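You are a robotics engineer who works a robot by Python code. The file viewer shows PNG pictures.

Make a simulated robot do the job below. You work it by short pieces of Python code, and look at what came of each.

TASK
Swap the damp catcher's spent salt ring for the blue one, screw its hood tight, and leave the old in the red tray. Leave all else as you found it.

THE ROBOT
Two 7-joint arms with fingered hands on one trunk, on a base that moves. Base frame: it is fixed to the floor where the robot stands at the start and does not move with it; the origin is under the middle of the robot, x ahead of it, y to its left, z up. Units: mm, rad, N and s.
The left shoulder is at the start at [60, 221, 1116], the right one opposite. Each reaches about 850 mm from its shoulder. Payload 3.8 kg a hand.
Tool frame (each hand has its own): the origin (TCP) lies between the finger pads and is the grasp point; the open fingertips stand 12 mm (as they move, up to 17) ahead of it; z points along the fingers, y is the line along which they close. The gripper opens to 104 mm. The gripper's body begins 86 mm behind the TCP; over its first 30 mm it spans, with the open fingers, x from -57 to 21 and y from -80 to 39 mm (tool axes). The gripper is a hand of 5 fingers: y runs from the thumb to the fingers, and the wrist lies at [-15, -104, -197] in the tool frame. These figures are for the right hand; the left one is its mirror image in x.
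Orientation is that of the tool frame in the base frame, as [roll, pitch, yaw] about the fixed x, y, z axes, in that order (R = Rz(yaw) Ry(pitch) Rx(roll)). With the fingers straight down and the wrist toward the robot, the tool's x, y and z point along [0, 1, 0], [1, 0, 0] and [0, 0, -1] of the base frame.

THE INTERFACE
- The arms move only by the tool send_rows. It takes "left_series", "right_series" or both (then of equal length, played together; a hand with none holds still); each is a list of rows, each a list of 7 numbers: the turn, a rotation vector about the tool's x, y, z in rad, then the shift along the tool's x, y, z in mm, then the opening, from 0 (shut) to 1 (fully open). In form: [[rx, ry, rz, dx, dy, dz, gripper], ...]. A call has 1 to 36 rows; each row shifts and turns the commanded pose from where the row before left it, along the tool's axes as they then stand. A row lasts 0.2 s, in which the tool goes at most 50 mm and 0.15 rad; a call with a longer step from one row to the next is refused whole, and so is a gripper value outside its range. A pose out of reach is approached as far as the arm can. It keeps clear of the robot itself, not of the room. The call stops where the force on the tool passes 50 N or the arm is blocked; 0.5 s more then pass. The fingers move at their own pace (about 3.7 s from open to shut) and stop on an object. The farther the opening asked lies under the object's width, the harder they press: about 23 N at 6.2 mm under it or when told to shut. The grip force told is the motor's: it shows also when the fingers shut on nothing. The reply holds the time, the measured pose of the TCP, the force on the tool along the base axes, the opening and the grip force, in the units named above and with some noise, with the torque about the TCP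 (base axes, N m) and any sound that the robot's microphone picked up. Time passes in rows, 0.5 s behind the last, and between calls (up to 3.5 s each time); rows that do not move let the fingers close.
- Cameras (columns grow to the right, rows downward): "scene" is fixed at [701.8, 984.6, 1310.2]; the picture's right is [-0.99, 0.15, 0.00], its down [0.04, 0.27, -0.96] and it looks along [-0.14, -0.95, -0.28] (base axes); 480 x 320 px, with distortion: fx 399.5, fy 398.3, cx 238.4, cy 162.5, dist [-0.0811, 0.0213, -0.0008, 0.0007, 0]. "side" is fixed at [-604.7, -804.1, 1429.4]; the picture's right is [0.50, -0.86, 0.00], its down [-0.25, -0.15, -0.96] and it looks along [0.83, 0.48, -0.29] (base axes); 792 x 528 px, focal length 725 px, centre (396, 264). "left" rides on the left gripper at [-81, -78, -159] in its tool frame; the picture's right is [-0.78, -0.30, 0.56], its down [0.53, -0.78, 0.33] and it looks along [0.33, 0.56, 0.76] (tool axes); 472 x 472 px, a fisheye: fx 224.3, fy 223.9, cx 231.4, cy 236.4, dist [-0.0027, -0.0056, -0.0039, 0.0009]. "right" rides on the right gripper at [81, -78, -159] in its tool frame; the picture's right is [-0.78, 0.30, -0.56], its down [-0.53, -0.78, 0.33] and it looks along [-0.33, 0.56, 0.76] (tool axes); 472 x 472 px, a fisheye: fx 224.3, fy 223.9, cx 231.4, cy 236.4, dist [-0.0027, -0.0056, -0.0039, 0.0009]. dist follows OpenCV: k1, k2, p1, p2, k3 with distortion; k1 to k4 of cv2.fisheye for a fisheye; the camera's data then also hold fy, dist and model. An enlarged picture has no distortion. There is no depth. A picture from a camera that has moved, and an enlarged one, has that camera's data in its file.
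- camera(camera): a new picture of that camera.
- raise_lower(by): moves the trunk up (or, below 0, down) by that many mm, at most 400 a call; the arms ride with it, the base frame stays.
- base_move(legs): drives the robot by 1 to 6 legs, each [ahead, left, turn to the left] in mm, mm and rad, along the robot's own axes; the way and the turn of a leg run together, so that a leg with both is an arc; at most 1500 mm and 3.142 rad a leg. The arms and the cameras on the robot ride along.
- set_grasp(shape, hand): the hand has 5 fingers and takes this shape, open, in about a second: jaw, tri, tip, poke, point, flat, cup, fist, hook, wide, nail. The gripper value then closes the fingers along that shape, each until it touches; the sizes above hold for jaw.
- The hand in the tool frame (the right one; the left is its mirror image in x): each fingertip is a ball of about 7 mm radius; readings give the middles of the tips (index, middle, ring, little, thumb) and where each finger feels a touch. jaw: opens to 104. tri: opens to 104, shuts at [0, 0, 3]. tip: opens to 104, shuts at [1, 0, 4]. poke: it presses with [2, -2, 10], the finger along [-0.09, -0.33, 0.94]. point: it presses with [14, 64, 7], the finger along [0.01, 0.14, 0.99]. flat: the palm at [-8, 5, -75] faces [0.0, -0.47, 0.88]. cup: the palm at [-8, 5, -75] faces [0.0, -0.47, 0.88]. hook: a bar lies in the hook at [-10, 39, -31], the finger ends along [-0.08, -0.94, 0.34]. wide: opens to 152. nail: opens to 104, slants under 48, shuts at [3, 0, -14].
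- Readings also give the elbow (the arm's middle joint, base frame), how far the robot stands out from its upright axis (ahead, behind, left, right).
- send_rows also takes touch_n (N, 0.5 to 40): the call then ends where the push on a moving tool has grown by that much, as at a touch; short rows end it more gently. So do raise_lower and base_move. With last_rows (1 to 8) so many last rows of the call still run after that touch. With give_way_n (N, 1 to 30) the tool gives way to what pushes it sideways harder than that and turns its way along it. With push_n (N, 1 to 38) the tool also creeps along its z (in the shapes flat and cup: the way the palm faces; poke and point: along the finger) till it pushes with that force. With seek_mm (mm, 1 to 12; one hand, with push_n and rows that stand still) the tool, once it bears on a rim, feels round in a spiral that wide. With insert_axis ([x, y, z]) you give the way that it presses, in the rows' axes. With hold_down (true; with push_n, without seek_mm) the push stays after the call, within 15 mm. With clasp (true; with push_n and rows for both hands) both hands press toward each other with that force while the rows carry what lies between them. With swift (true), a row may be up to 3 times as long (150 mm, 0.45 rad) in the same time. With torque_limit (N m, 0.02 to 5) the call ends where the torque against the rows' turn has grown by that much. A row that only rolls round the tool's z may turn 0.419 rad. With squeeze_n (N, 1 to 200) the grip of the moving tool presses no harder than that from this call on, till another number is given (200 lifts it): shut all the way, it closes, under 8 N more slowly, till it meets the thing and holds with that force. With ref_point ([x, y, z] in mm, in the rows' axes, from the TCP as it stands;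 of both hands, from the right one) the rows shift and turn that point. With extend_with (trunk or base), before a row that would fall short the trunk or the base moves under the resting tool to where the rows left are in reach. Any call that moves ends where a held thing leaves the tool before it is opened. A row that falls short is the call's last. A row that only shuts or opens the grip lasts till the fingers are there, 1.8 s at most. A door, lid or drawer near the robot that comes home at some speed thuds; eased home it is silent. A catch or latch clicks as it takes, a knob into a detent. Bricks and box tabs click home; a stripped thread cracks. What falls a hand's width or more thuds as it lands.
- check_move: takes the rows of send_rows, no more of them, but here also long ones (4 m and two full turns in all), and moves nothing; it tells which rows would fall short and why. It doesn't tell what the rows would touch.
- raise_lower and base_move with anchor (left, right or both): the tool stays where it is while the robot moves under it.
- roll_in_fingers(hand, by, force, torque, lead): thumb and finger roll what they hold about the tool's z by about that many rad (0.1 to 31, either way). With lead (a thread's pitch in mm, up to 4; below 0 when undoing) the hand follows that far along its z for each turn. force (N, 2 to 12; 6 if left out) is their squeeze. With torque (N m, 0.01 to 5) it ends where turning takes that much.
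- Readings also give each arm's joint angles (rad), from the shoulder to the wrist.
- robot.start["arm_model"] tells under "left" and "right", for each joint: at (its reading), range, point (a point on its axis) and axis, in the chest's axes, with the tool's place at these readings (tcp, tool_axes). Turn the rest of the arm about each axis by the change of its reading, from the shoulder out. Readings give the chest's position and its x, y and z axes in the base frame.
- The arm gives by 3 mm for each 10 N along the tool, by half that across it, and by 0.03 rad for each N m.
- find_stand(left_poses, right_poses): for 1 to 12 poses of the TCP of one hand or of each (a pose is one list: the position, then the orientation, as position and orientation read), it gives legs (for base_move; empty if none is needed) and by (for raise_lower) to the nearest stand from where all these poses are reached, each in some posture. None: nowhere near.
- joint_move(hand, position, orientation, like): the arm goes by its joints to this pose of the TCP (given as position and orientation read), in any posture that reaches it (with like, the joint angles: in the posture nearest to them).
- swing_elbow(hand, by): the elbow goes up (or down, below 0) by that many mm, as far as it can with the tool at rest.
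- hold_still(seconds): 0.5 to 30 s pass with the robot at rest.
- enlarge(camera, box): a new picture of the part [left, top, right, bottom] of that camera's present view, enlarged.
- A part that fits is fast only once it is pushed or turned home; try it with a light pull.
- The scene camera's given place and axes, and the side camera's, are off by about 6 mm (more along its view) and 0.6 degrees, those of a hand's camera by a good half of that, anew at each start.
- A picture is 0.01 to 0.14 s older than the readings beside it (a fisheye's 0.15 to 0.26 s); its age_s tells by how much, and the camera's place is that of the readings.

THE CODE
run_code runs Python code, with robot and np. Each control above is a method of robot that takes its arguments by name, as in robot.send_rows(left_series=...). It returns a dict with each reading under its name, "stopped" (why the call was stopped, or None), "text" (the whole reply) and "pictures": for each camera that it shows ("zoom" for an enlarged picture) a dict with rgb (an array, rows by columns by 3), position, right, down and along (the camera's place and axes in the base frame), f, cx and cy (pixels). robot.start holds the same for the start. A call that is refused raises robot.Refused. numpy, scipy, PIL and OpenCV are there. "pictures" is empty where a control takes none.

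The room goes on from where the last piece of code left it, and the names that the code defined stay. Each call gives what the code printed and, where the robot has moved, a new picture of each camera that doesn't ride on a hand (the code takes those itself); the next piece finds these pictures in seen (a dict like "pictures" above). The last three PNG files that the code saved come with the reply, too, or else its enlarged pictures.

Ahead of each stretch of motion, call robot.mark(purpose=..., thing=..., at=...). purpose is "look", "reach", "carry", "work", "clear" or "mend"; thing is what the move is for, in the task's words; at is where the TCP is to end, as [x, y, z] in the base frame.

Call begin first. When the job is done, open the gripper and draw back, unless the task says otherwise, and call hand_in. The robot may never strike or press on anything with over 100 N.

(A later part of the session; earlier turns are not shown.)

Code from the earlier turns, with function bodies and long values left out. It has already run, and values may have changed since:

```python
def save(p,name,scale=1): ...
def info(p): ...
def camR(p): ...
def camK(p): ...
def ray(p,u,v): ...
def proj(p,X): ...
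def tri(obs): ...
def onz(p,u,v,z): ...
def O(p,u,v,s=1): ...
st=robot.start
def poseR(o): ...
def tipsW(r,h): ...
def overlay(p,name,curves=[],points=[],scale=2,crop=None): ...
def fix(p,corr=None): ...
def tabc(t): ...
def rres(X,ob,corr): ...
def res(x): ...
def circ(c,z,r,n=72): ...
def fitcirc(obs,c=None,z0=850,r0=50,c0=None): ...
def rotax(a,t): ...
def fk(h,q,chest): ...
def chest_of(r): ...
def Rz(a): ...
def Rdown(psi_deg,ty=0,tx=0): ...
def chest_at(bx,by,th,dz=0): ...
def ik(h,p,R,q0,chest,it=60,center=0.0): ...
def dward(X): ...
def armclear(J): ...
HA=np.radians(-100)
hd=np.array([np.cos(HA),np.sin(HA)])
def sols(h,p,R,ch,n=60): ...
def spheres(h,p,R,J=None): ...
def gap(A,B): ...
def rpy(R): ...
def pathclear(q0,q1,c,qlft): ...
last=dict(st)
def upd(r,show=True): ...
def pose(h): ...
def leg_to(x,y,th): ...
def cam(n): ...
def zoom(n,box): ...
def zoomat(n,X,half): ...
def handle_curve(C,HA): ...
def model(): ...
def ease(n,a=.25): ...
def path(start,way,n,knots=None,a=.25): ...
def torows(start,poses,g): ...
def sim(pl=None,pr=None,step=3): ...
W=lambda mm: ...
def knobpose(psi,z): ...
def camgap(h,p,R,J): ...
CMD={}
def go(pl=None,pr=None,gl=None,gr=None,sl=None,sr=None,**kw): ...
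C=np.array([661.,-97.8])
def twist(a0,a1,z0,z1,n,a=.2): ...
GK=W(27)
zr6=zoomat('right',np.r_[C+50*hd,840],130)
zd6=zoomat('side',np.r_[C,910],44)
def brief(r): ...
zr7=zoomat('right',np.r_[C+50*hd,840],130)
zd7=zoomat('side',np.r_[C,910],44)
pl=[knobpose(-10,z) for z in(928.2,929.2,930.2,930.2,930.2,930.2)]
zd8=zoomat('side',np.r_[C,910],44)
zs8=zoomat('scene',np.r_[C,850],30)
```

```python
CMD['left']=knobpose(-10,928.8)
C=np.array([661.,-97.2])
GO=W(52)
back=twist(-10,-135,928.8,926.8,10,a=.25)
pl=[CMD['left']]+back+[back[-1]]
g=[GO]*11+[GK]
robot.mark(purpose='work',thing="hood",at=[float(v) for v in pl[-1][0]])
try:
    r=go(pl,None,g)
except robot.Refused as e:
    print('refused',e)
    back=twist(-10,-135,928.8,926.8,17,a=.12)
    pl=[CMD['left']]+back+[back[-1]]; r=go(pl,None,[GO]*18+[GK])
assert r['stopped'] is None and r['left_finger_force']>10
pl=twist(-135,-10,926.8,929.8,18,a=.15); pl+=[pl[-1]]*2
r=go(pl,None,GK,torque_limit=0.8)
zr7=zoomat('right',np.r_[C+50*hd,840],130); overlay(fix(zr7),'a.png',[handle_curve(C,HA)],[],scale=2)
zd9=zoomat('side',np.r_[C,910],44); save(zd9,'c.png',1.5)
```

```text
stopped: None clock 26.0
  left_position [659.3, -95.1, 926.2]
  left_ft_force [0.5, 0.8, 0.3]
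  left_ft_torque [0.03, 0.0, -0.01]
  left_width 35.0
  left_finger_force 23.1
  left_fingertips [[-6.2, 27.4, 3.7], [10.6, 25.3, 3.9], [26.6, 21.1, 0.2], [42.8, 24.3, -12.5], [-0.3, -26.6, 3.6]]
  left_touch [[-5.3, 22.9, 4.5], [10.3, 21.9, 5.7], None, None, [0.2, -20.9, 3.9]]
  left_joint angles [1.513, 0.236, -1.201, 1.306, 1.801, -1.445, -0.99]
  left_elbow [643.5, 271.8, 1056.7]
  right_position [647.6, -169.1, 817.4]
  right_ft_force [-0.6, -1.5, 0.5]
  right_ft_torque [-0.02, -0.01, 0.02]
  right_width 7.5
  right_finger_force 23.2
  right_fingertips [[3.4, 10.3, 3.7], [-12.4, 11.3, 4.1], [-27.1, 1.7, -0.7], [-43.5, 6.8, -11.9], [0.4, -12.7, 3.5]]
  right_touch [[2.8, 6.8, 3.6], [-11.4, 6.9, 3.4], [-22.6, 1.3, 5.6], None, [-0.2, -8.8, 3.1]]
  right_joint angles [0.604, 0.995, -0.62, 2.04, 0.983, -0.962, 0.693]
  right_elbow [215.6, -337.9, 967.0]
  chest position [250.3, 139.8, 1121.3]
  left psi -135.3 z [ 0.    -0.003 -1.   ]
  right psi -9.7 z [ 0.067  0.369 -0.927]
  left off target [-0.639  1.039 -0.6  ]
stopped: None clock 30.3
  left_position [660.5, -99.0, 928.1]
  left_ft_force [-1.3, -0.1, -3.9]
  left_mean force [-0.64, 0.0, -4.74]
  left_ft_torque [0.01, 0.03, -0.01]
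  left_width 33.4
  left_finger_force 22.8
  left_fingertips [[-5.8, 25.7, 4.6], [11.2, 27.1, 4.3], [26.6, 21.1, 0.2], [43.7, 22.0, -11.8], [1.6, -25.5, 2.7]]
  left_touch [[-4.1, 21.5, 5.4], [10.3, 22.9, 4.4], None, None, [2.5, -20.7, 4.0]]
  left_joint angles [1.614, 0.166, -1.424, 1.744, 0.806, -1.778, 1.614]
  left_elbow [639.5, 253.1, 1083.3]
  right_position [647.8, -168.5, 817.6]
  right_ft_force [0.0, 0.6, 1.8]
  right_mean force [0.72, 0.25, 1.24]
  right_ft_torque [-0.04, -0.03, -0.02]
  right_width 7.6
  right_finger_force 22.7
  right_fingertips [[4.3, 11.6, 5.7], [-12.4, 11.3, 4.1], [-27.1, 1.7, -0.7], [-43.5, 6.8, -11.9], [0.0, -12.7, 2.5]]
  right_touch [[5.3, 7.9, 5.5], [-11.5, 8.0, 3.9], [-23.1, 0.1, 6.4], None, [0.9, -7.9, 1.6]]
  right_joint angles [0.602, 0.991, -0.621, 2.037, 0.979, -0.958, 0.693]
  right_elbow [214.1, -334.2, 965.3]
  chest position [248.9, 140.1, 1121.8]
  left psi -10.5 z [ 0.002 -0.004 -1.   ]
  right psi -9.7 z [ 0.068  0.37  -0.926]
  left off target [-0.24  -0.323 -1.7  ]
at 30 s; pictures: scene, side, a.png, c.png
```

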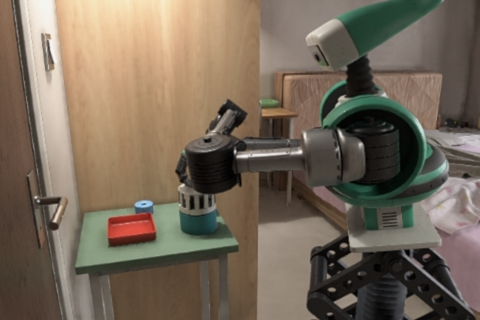

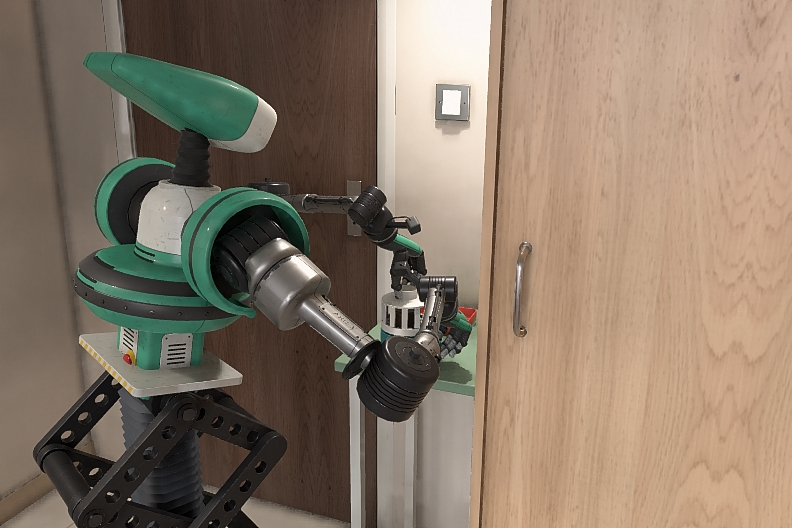

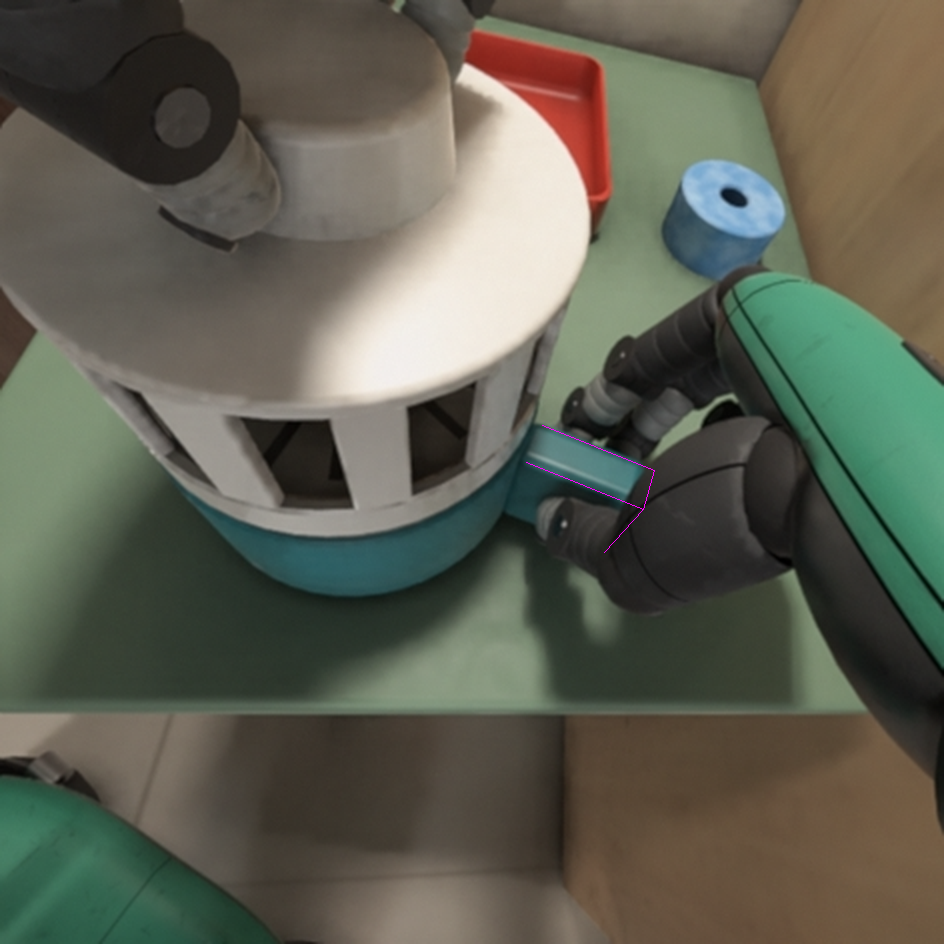

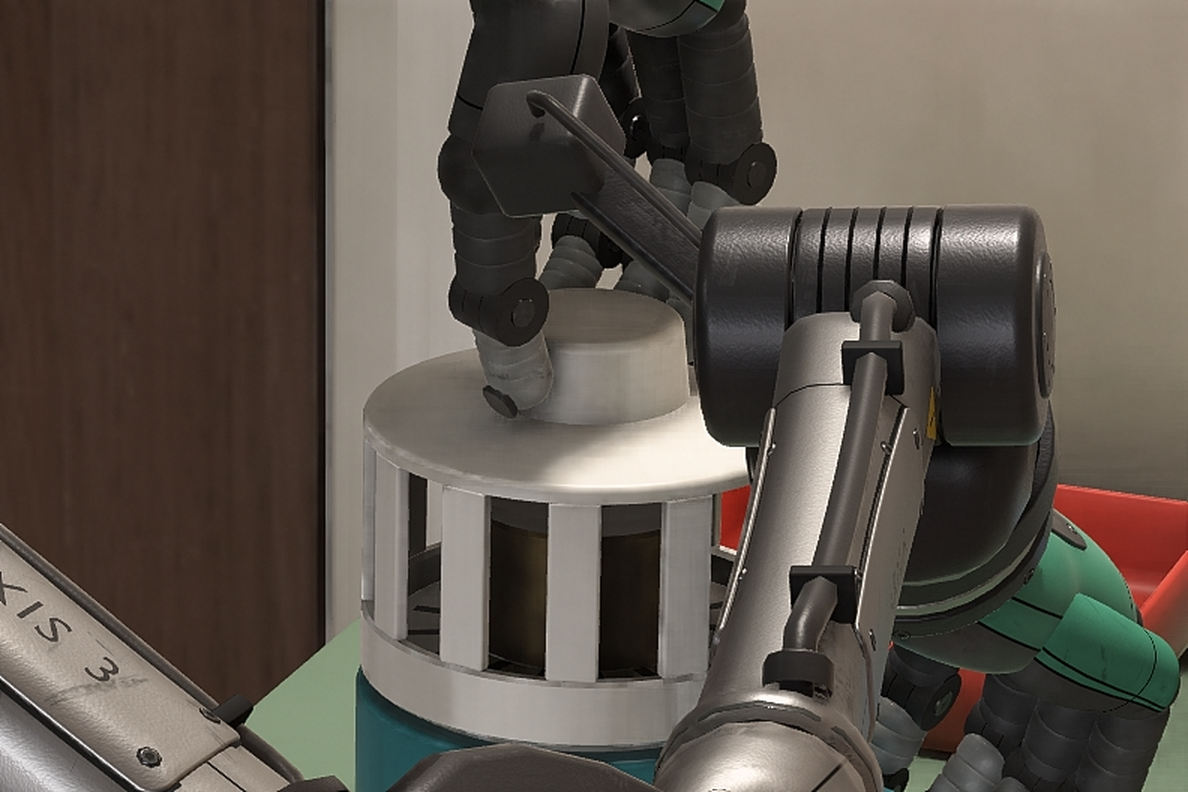

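```python
def short(r):
    print('stopped:',r['stopped'],'clock',r['clock'])
    for k,v in r.items():
        if any(s in k for s in('position','force','torque','width','sound','heard','elbow')) and k!='chest position': print('  ',k,v)
    known=set(st)|{'left_touch','right_touch','left_mean force','right_mean force'}
    for k,v in r.items():
        if k not in known and 'joints allow' not in k: print('  EXTRA',k,v)
    for h in('left','right'):
        R=poseR(r[h+'_orientation']); print('  ',h,'psi',round(np.degrees(np.arctan2(R[1,1],R[0,1])),1))
full=brief; brief=short
def unstroke(zfrom,z0,z1):
    back=twist(-10,-135,zfrom,z0,9,a=.25)
    pl=[CMD['left']]+back+[back[-1]]
    robot.mark(purpose='work',thing="hood",at=[float(v) for v in knobpose(-10,z1)[0]])
    r=go(pl,None,[GO]*10+[GK])
    assert r['stopped'] is None and r['left_finger_force']>10
    pl=twist(-135,-10,z0,z1,13,a=.2); pl+=[pl[-1]]*2
    return go(pl,None,GK,torque_limit=0.8)
r=unstroke(929.8,928.2,931.0)
zr7=zoomat('right',np.r_[C+50*hd,840],130); overlay(fix(zr7),'a.png',[handle_curve(C,HA)],[],scale=2)
zd9=zoomat('side',np.r_[C,910],44); save(zd9,'c.png',1.5)
```

```text
stopped: None clock 34.6
   left_position [658.9, -97.4, 927.8]
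   left_ft_force [0.6, 1.3, 1.3]
   left_ft_torque [-0.02, 0.01, 0.03]
   left_width 34.9
   left_finger_force 22.8
   left_elbow [645.0, 276.6, 1066.0]
   right_position [647.4, -168.8, 817.3]
   right_ft_force [-1.1, -1.2, 0.4]
   right_ft_torque [0.01, -0.03, 0.02]
   right_width 7.8
   right_finger_force 22.9
   right_elbow [215.5, -335.0, 968.0]
   left psi -135.3
   right psi -9.6
  left off target [-1.039 -1.261 -0.4  ]
stopped: None clock 38.1
   left_position [658.5, -99.3, 931.7]
   left_ft_force [-1.5, 1.9, -1.8]
   left_mean force [-0.34, 2.19, -1.18]
   left_ft_torque [0.05, 0.0, -0.03]
   left_width 32.9
   left_finger_force 23.0
   left_elbow [640.7, 249.9, 1090.9]
   right_position [648.6, -170.3, 817.3]
   right_ft_force [0.7, -3.0, -0.6]
   right_mean force [0.42, -2.4, -0.22]
   right_ft_torque [0.03, 0.0, -0.06]
   right_width 7.4
   right_finger_force 23.5
   right_elbow [216.3, -334.7, 966.7]
   left psi -10.5
   right psi -9.8
  left off target [-2.24  -0.623  0.7  ]
at 38 s; pictures: scene, side, a.png, c.png
```

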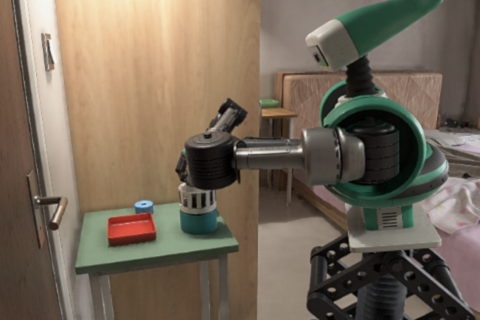

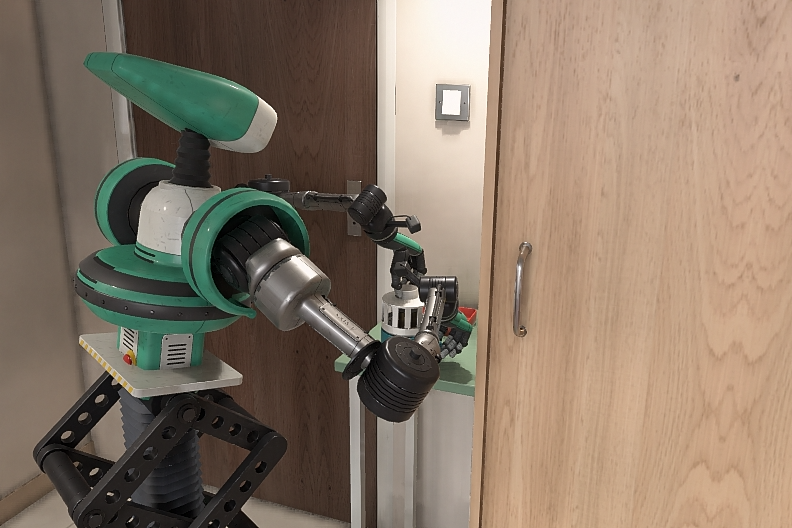

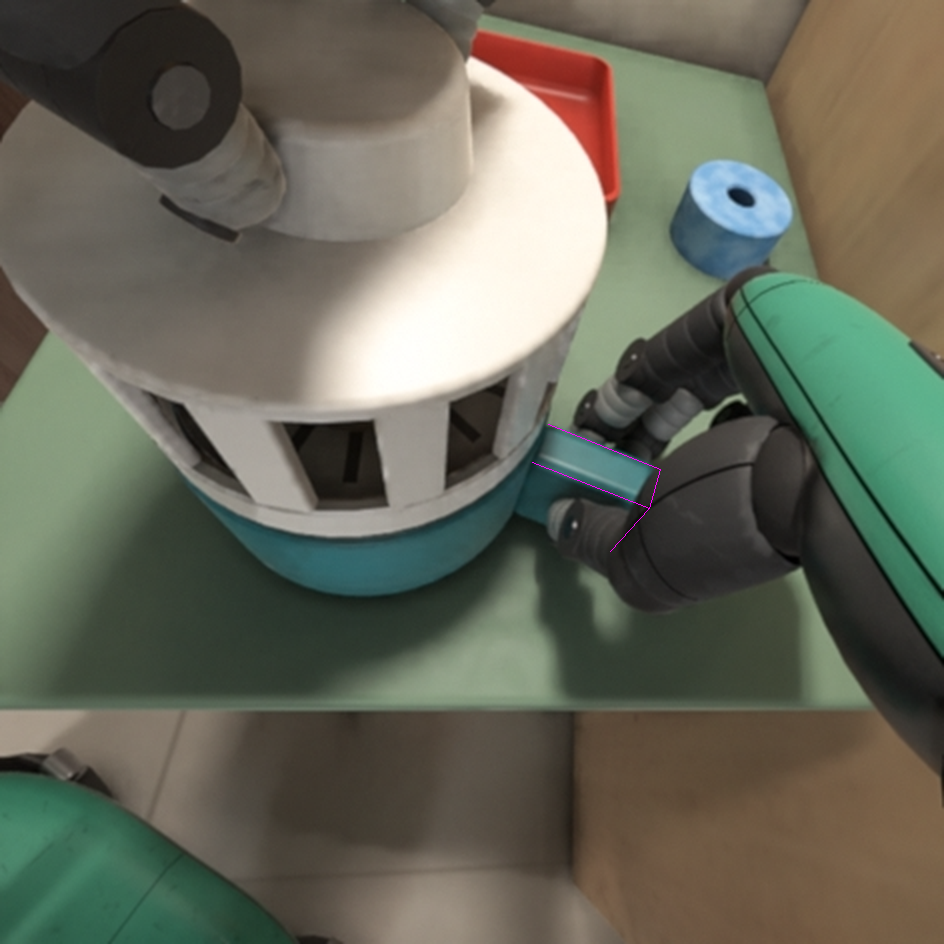

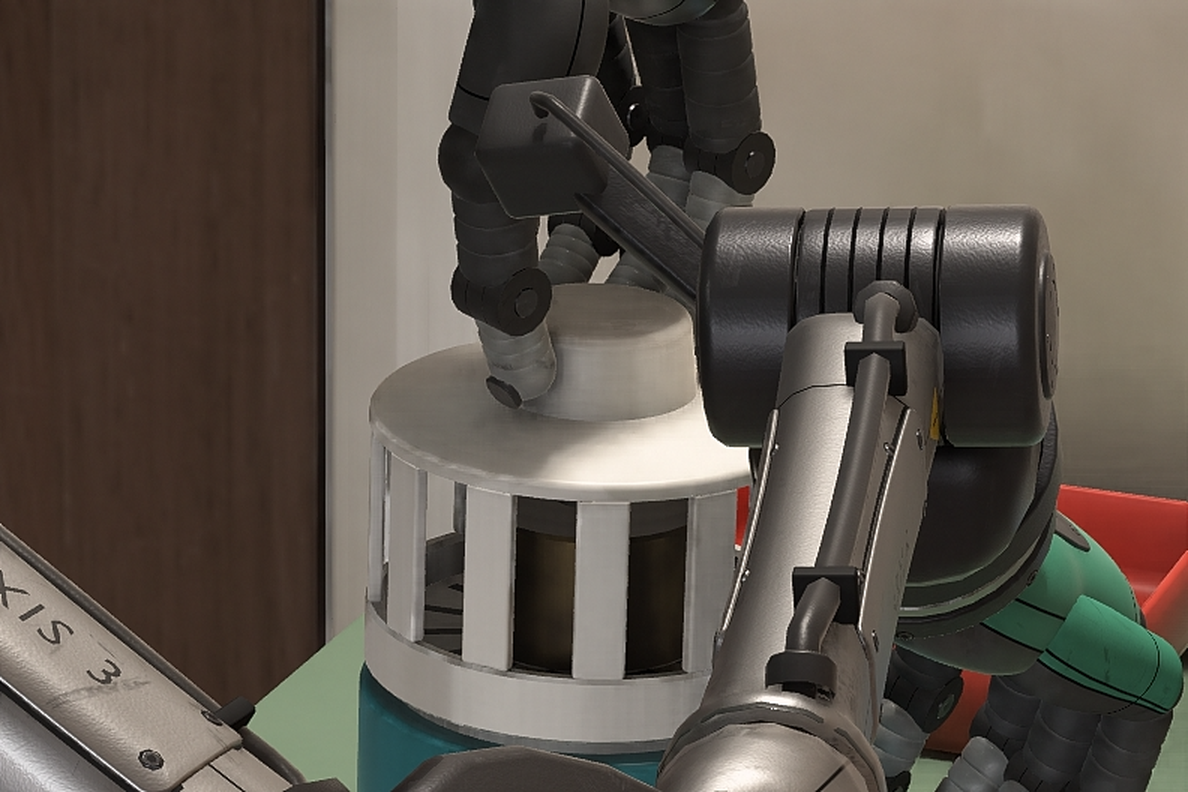

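```python
pl=[knobpose(-10,z) for z in(932,933,934,935,936.5,938,940,943,946)]
robot.mark(purpose='work',thing="hood",at=[float(v) for v in pl[-1][0]])
r=go(pl,None,GK,touch_n=4)
zr7=zoomat('right',np.r_[C+50*hd,840],130); overlay(fix(zr7),'a.png',[handle_curve(C,HA)],[],scale=2)
zd9=zoomat('side',np.r_[C,910],44); save(zd9,'c.png',1.5)
```

```text
stopped: stopped in row 5 (left hand): the force on the tool changed by as much as was asked; the commanded pose now lies on the row's line, as far along as the tool got clock 39.6
   left_position [660.1, -97.9, 932.0]
   left_ft_force [-0.3, 0.5, -2.5]
   left_ft_torque [0.02, 0.06, 0.03]
   left_width 32.5
   left_finger_force 22.7
   left_elbow [640.8, 251.5, 1089.5]
   right_position [648.8, -169.8, 817.1]
   right_ft_force [0.8, -1.2, 0.7]
   right_ft_torque [0.04, 0.01, -0.04]
   right_width 7.2
   right_finger_force 23.3
   right_elbow [216.5, -333.9, 969.4]
  EXTRA stopped in row 5 (left hand) the force on the tool changed by as much as was asked; the commanded pose now lies on the row's line, as far along as the tool got
   left psi -10.2
   right psi -9.7
  left off target [ -0.64    0.777 -14.   ]
at 40 s; pictures: scene, side, a.png, c.png
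```

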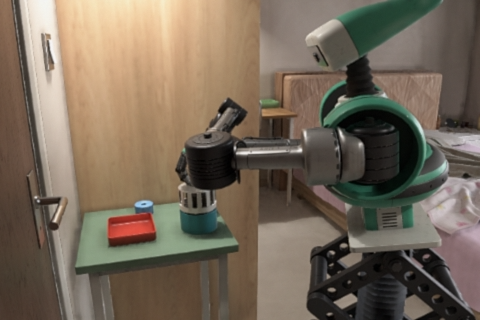

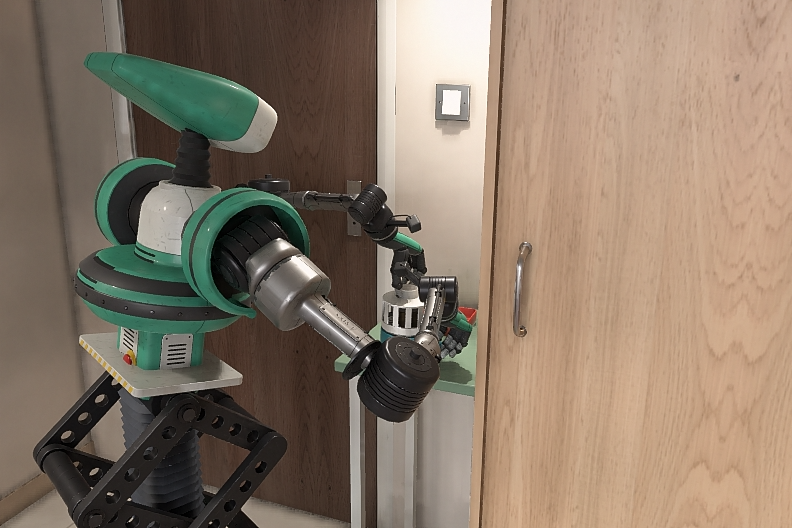

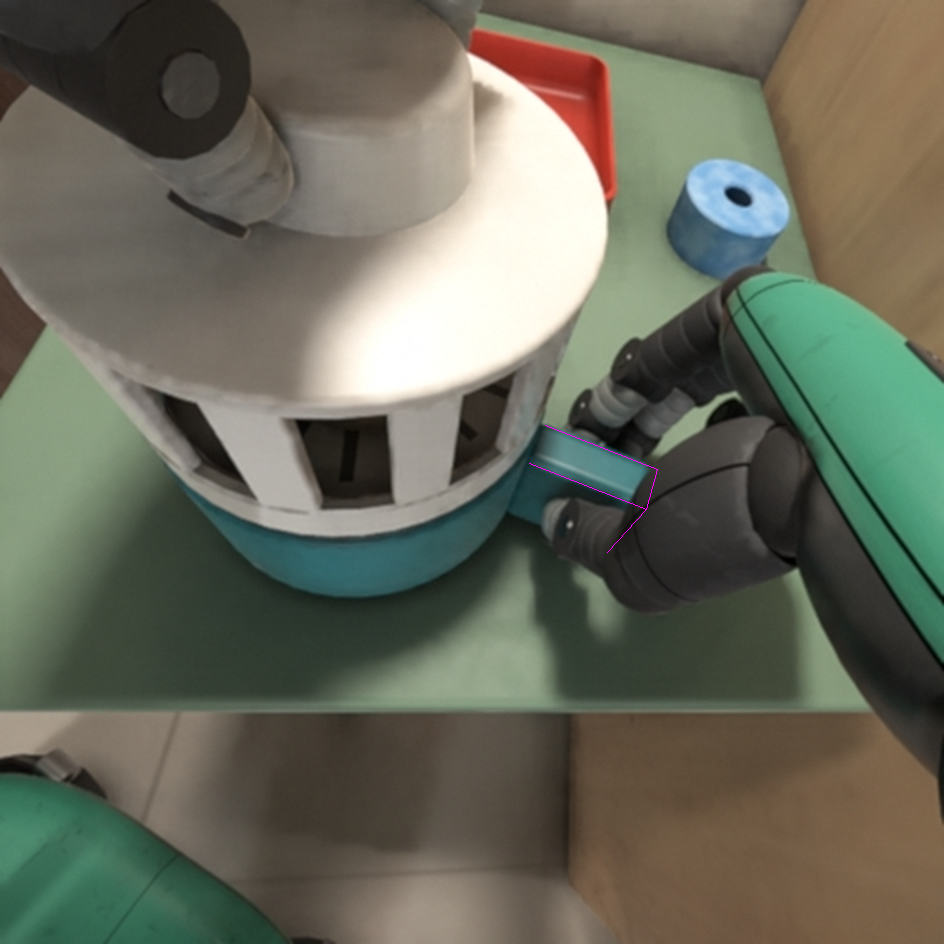

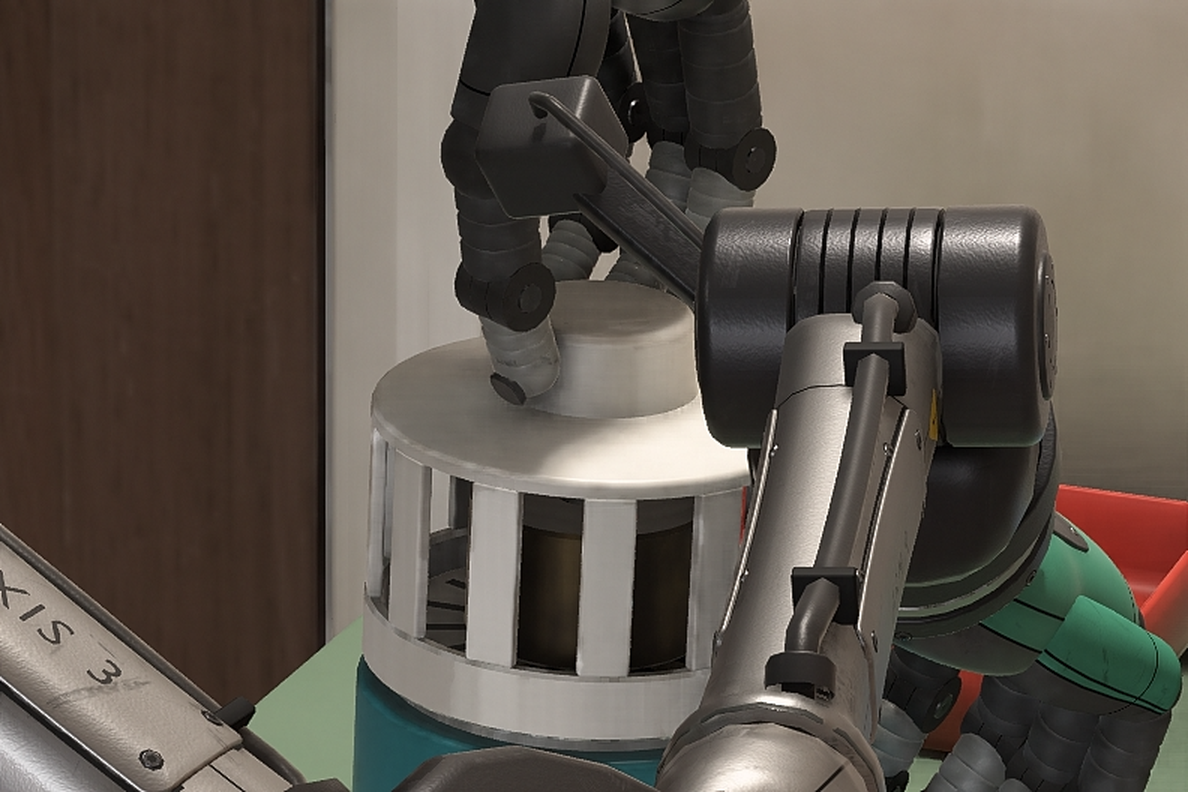

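```python
CMD['left']=knobpose(-10,932.7)
def unstroke(zrest,z0,z1):
    back=twist(-10,-135,zrest,z0,9,a=.25)
    pl=[knobpose(-10,zrest)]*2+back+[back[-1]]
    robot.mark(purpose='work',thing="hood",at=[float(v) for v in knobpose(-10,z1)[0]])
    r=go(pl,None,[GK]+[GO]*10+[GK])
    assert r['stopped'] is None and r['left_finger_force']>10
    pl=twist(-135,-10,z0,z0+2,13,a=.2); pl[-2]=(pl[-2][0]+[0,0,(z1-z0-2)/2],pl[-2][1]); pl[-1]=knobpose(-10,z1); pl+=[pl[-1]]*3
    return go(pl,None,GK,torque_limit=0.8)
r=unstroke(930.5,929.3,933.8)
zr7=zoomat('right',np.r_[C+50*hd,840],130); overlay(fix(zr7),'a.png',[handle_curve(C,HA)],[],scale=2)
zd9=zoomat('side',np.r_[C,910],44); save(zd9,'c.png',1.5)
zs8=zoomat('scene',np.r_[C,850],30); save(zs8,'b.png',2)
```

```text
stopped: None clock 44.1
   left_position [658.2, -95.9, 928.8]
   left_ft_force [0.9, 0.9, 1.1]
   left_ft_torque [-0.02, 0.01, -0.01]
   left_width 35.9
   left_finger_force 22.9
   left_elbow [645.2, 275.0, 1066.5]
   right_position [648.6, -169.9, 817.4]
   right_ft_force [0.1, -1.2, 0.9]
   right_ft_torque [-0.01, -0.04, 0.01]
   right_width 6.9
   right_finger_force 23.1
   right_elbow [213.3, -333.1, 968.5]
   left psi -135.3
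   right psi -9.7
  left off target [-1.739  0.239 -0.5  ]
stopped: None clock 47.4
   left_position [659.6, -99.6, 932.7]
   left_ft_force [0.1, -0.1, -5.5]
   left_mean force [0.34, -0.76, -5.97]
   left_ft_torque [0.0, -0.03, -0.01]
   left_width 34.4
   left_finger_force 23.0
   left_elbow [643.2, 251.3, 1094.5]
   right_position [649.0, -169.2, 817.6]
   right_ft_force [0.5, 0.3, 0.8]
   right_mean force [-0.23, 0.68, 1.15]
   right_ft_torque [0.01, -0.02, 0.06]
   right_width 7.5
   right_finger_force 23.4
   right_elbow [216.0, -335.1, 968.7]
   left psi -10.5
   right psi -9.6
  left off target [-1.14  -0.923 -1.1  ]
at 47 s; pictures: scene, side, a.png, c.png, b.png
```

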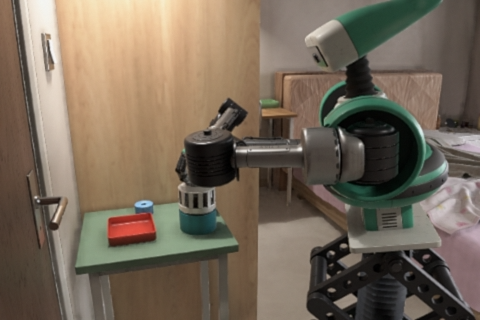

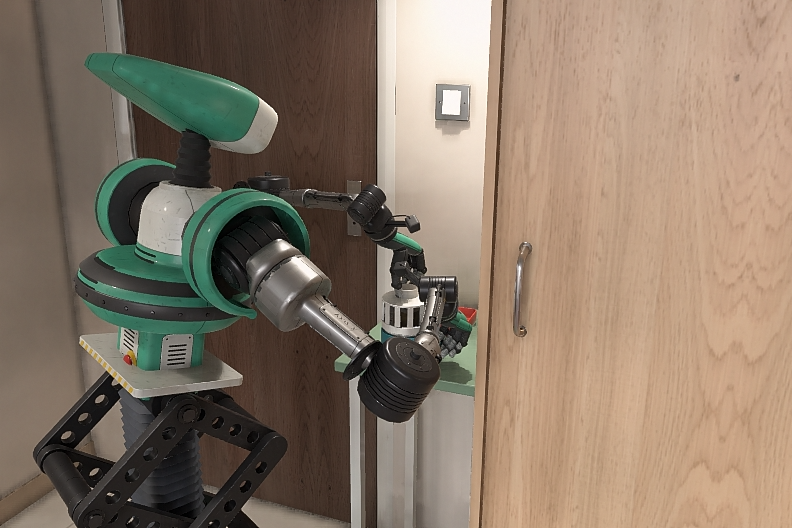

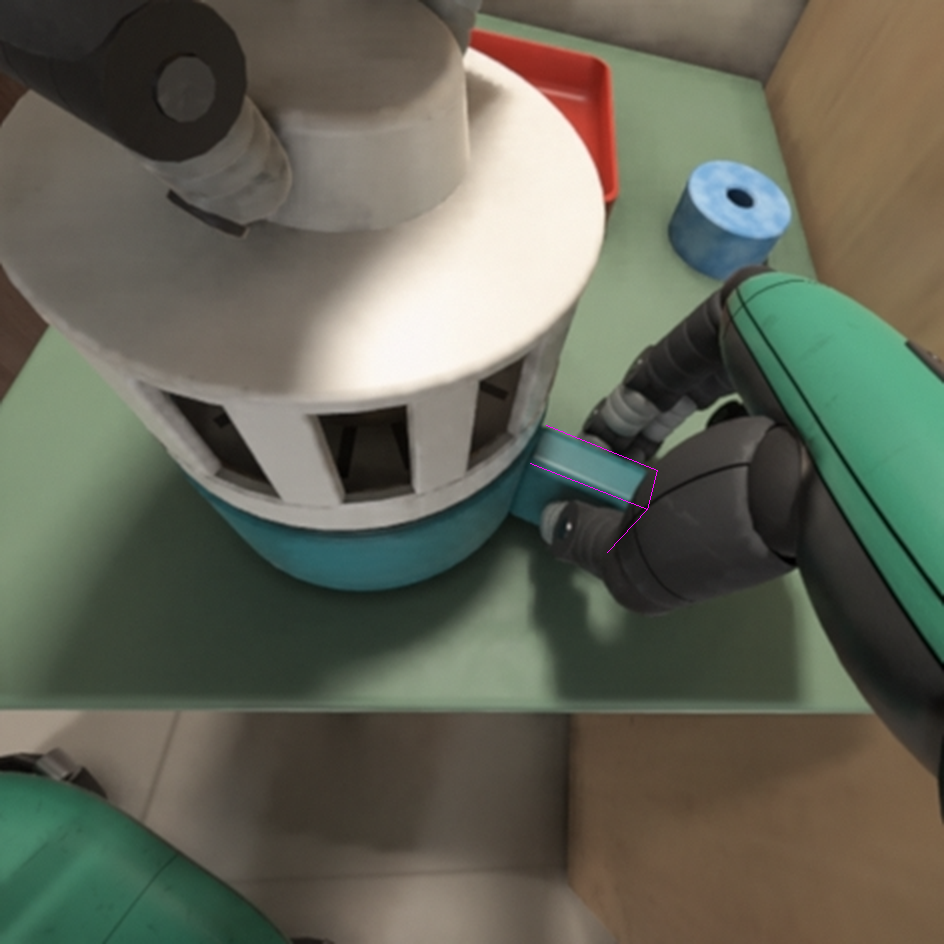

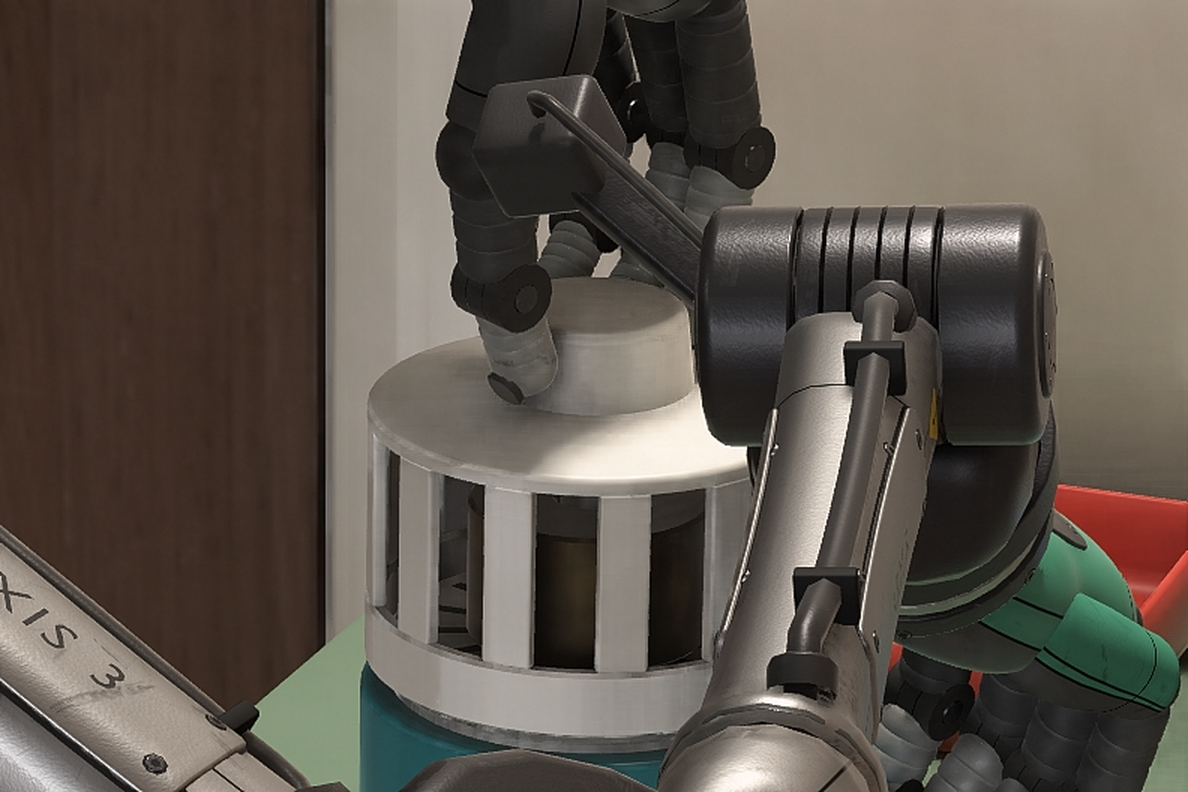

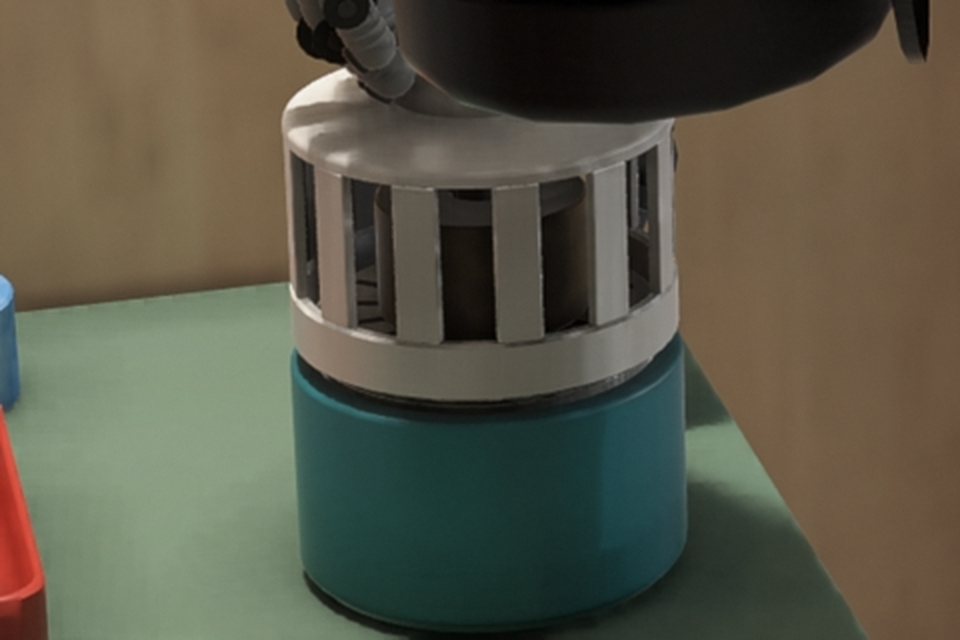

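```python
r=unstroke(931.5,930.7,935.2)
zr7=zoomat('right',np.r_[C+50*hd,840],130); overlay(fix(zr7),'a.png',[handle_curve(C,HA)],[],scale=2)
zd9=zoomat('side',np.r_[C,910],44); save(zd9,'c.png',1.5)
zs8=zoomat('scene',np.r_[C,850],30); save(zs8,'b.png',2)
```

```text
stopped: None clock 51.8
   left_position [656.8, -95.2, 931.4]
   left_ft_force [0.1, -0.1, 0.3]
   left_ft_torque [-0.01, 0.01, 0.04]
   left_width 36.6
   left_finger_force 23.3
   left_elbow [647.4, 277.8, 1069.5]
   right_position [648.7, -169.1, 817.8]
   right_ft_force [-0.1, -1.0, -0.1]
   right_ft_torque [0.0, 0.03, -0.02]
   right_width 7.0
   right_finger_force 22.8
   right_elbow [216.0, -335.1, 968.7]
   left psi -135.0
   right psi -9.7
  left off target [-3.139  0.939  0.7  ]
stopped: None clock 55.2
   left_position [658.2, -99.3, 935.8]
   left_ft_force [0.6, 0.5, -0.8]
   left_mean force [0.12, 0.24, -0.38]
   left_ft_torque [0.0, 0.02, 0.0]
   left_width 35.3
   left_finger_force 22.8
   left_elbow [644.7, 250.7, 1110.9]
   right_position [648.5, -168.8, 818.1]
   right_ft_force [-0.4, -1.6, 1.6]
   right_mean force [-0.78, -1.03, 1.12]
   right_ft_torque [0.01, -0.03, 0.0]
   right_width 7.6
   right_finger_force 23.7
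   right_elbow [216.3, -335.3, 966.8]
   left psi -10.5
   right psi -9.7
  left off target [-2.54  -0.623  0.6  ]
at 55 s; pictures: scene, side, a.png, c.png, b.png
```

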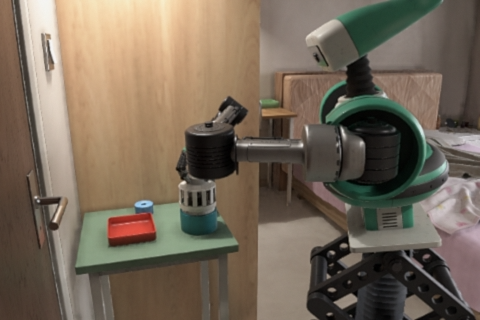

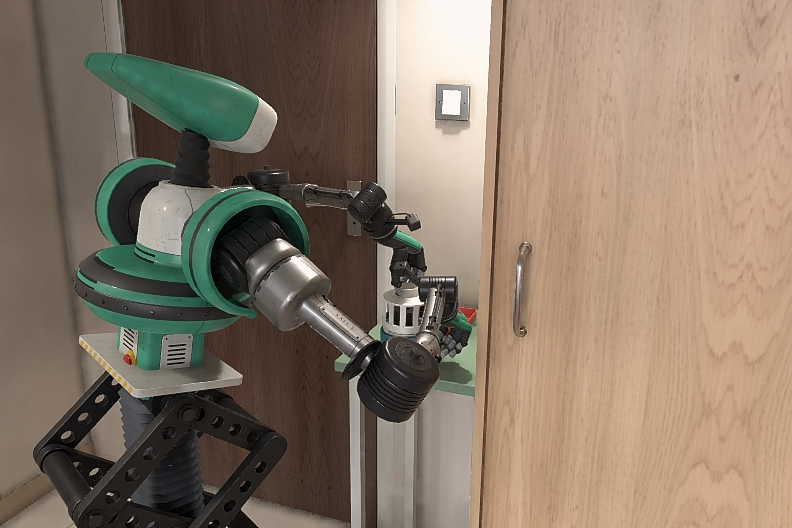

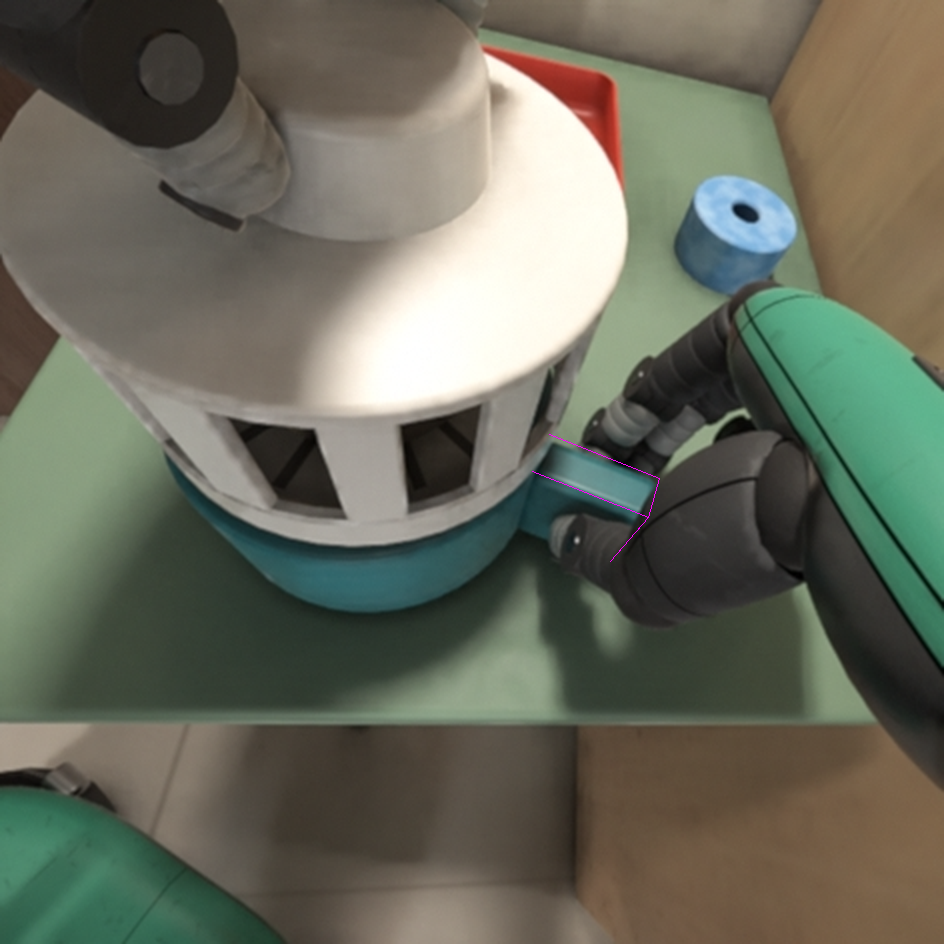

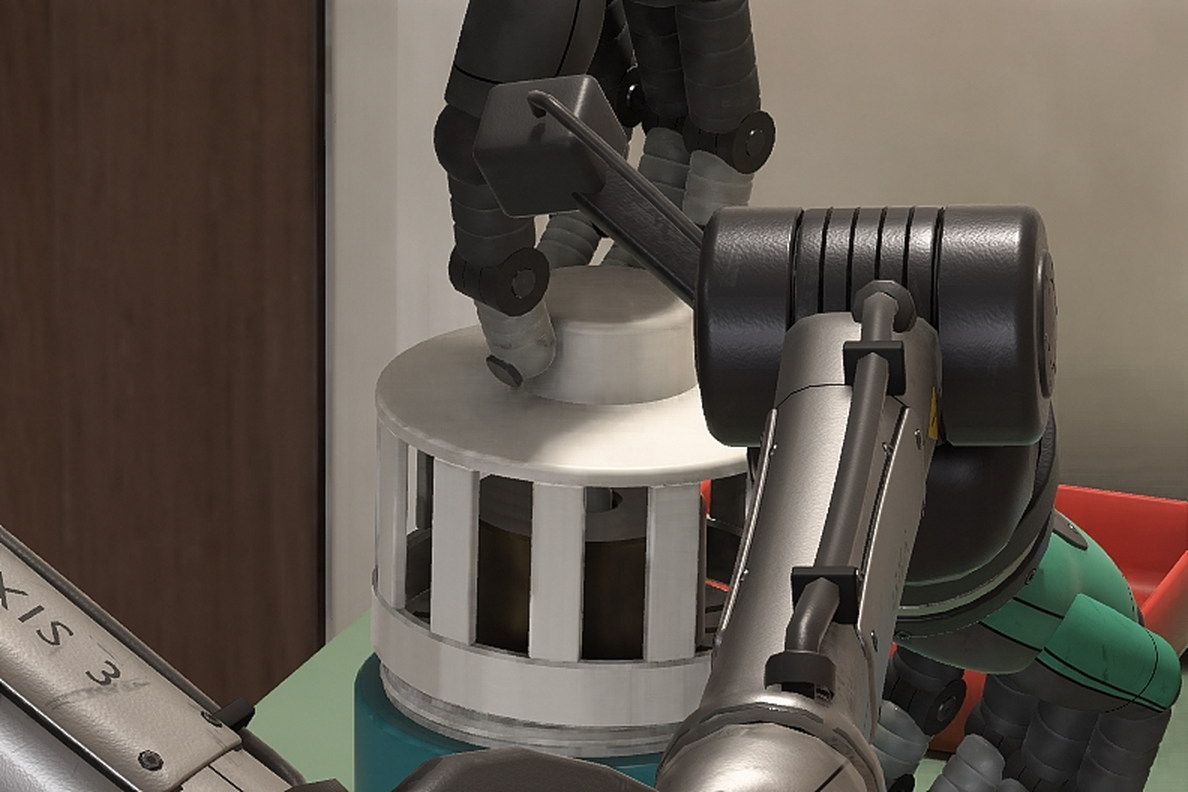

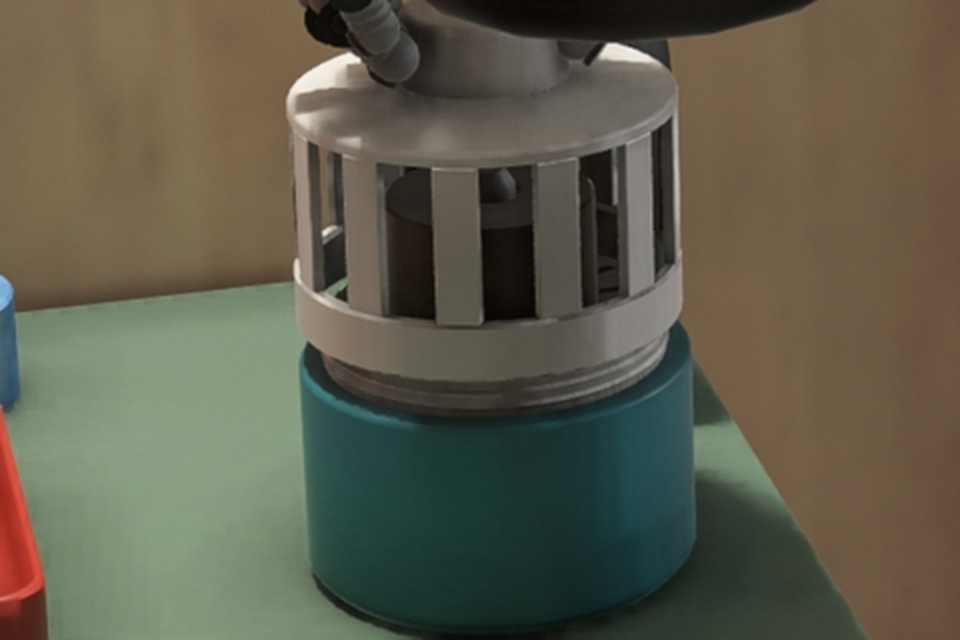

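```python
CMD['left']=(np.array([658.3,-99.0,935.6]),Rdown(-10.3)); OFFPOSE=CMD['left']
up=(OFFPOSE[0]+[0,0,62],OFFPOSE[1]); PARK=(np.array([735,130,1008.]),Rdown(-32))
pl=path(OFFPOSE,[(OFFPOSE[0]+[0,0,14],OFFPOSE[1]),up,PARK],20,knots=[0,.15,.42,1],a=.2)
sim(pl,None,step=2)
print(robot.check_move(left_series=torows(OFFPOSE,pl,GK))['text'])
robot.mark(purpose='carry',thing="hood",at=[float(v) for v in PARK[0]])
r=go(pl+[pl[-1]]*2,None,GK)
stP=dict(last)
zr9=zoomat('right',np.r_[C,870],85); overlay(fix(zr9),'a.png',[],[],scale=2.5)
zl9=zoomat('left',np.r_[C,870],45); overlay(fix(zl9),'b.png',[],[],scale=2)
zd9=zoomat('side',np.r_[C,870],44); save(zd9,'c.png',1.5)
```

```text
0 0 0 gap (24, (7, 5)) ward 54 [ 643.  252. 1109.] [ 216. -333.  967.] [ 1.72  0.17 -1.49  1.74  0.91 -1.73  1.66] [ 0.61  0.99 -0.62  2.03  0.98 -0.96  0.69]
2 0 0 gap (25, (7, 5)) ward 54 [ 643.  252. 1112.] [ 216. -333.  967.] [ 1.72  0.17 -1.49  1.74  0.92 -1.74  1.66] [ 0.61  0.99 -0.62  2.03  0.98 -0.96  0.69]
4 0 0 gap (29, (8, 5)) ward 54 [ 643.  251. 1118.] [ 216. -333.  967.] [ 1.74  0.17 -1.46  1.73  0.94 -1.76  1.65] [ 0.61  0.99 -0.62  2.03  0.98 -0.96  0.69]
6 0 0 gap (27, (8, 5)) ward 54 [ 642.  249. 1130.] [ 216. -333.  967.] [ 1.78  0.16 -1.42  1.72  0.97 -1.79  1.62] [ 0.61  0.99 -0.62  2.03  0.98 -0.96  0.69]
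8 0 0 gap (31, (8, 5)) ward 54 [ 642.  249. 1138.] [ 216. -333.  967.] [ 1.8   0.16 -1.4   1.71  1.   -1.8   1.59] [ 0.61  0.99 -0.62  2.03  0.98 -0.96  0.69]
10 0 0 gap (51, (8, 5)) ward 54 [ 648.  274. 1137.] [ 216. -333.  967.] [ 1.8   0.24 -1.38  1.79  1.01 -1.76  1.51] [ 0.61  0.99 -0.62  2.03  0.98 -0.96  0.69]
12 0 0 gap (96, (8, 5)) ward 54 [ 654.  323. 1133.] [ 216. -333.  967.] [ 1.78  0.41 -1.35  1.92  1.03 -1.71  1.41] [ 0.61  0.99 -0.62  2.03  0.98 -0.96  0.69]
14 0 0 gap (153, (5, 5)) ward 54 [ 649.  392. 1126.] [ 216. -333.  967.] [ 1.76  0.65 -1.31  2.07  1.08 -1.63  1.26] [ 0.61  0.99 -0.62  2.03  0.98 -0.96  0.69]
16 0 0 gap (206, (5, 5)) ward 54 [ 623.  467. 1119.] [ 216. -333.  967.] [ 1.72  0.92 -1.25  2.17  1.15 -1.51  1.05] [ 0.61  0.99 -0.62  2.03  0.98 -0.96  0.69]
18 0 0 gap (243, (5, 5)) ward 54 [ 600.  505. 1117.] [ 216. -333.  967.] [ 1.69  1.07 -1.22  2.2   1.21 -1.43  0.91] [ 0.61  0.99 -0.62  2.03  0.98 -0.96  0.69]
19 0 0 gap (248, (5, 5)) ward 54 [ 596.  510. 1117.] [ 216. -333.  967.] [ 1.69  1.09 -1.22  2.2   1.22 -1.42  0.89] [ 0.61  0.99 -0.62  2.03  0.98 -0.96  0.69]
every row is in reach
left fingertips at the last pose, as now bent (base frame): [[755.0, 111.0, 1005.0], [762.0, 128.0, 1005.0], [767.0, 143.0, 1008.0], [777.0, 155.0, 1021.0], [714.0, 143.0, 1006.0]]
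stopped: None clock 59.7
   left_position [735.3, 130.5, 1009.7]
   left_ft_force [-1.0, 0.3, -0.5]
   left_mean force [-0.02, 0.14, -0.49]
   left_ft_torque [0.02, 0.02, -0.01]
   left_width 34.5
   left_finger_force 23.0
   left_elbow [596.2, 511.2, 1123.5]
   right_position [648.7, -168.7, 817.9]
   right_ft_force [0.6, -1.1, 0.3]
   right_mean force [-0.23, -1.02, 0.6]
   right_ft_torque [0.01, -0.01, 0.05]
   right_width 8.0
   right_finger_force 23.2
   right_elbow [216.1, -334.2, 966.6]
   left psi -31.8
   right psi -9.7
  left off target [0.3 0.5 1.7]
at 60 s; pictures: scene, side, a.png, b.png, c.png
```

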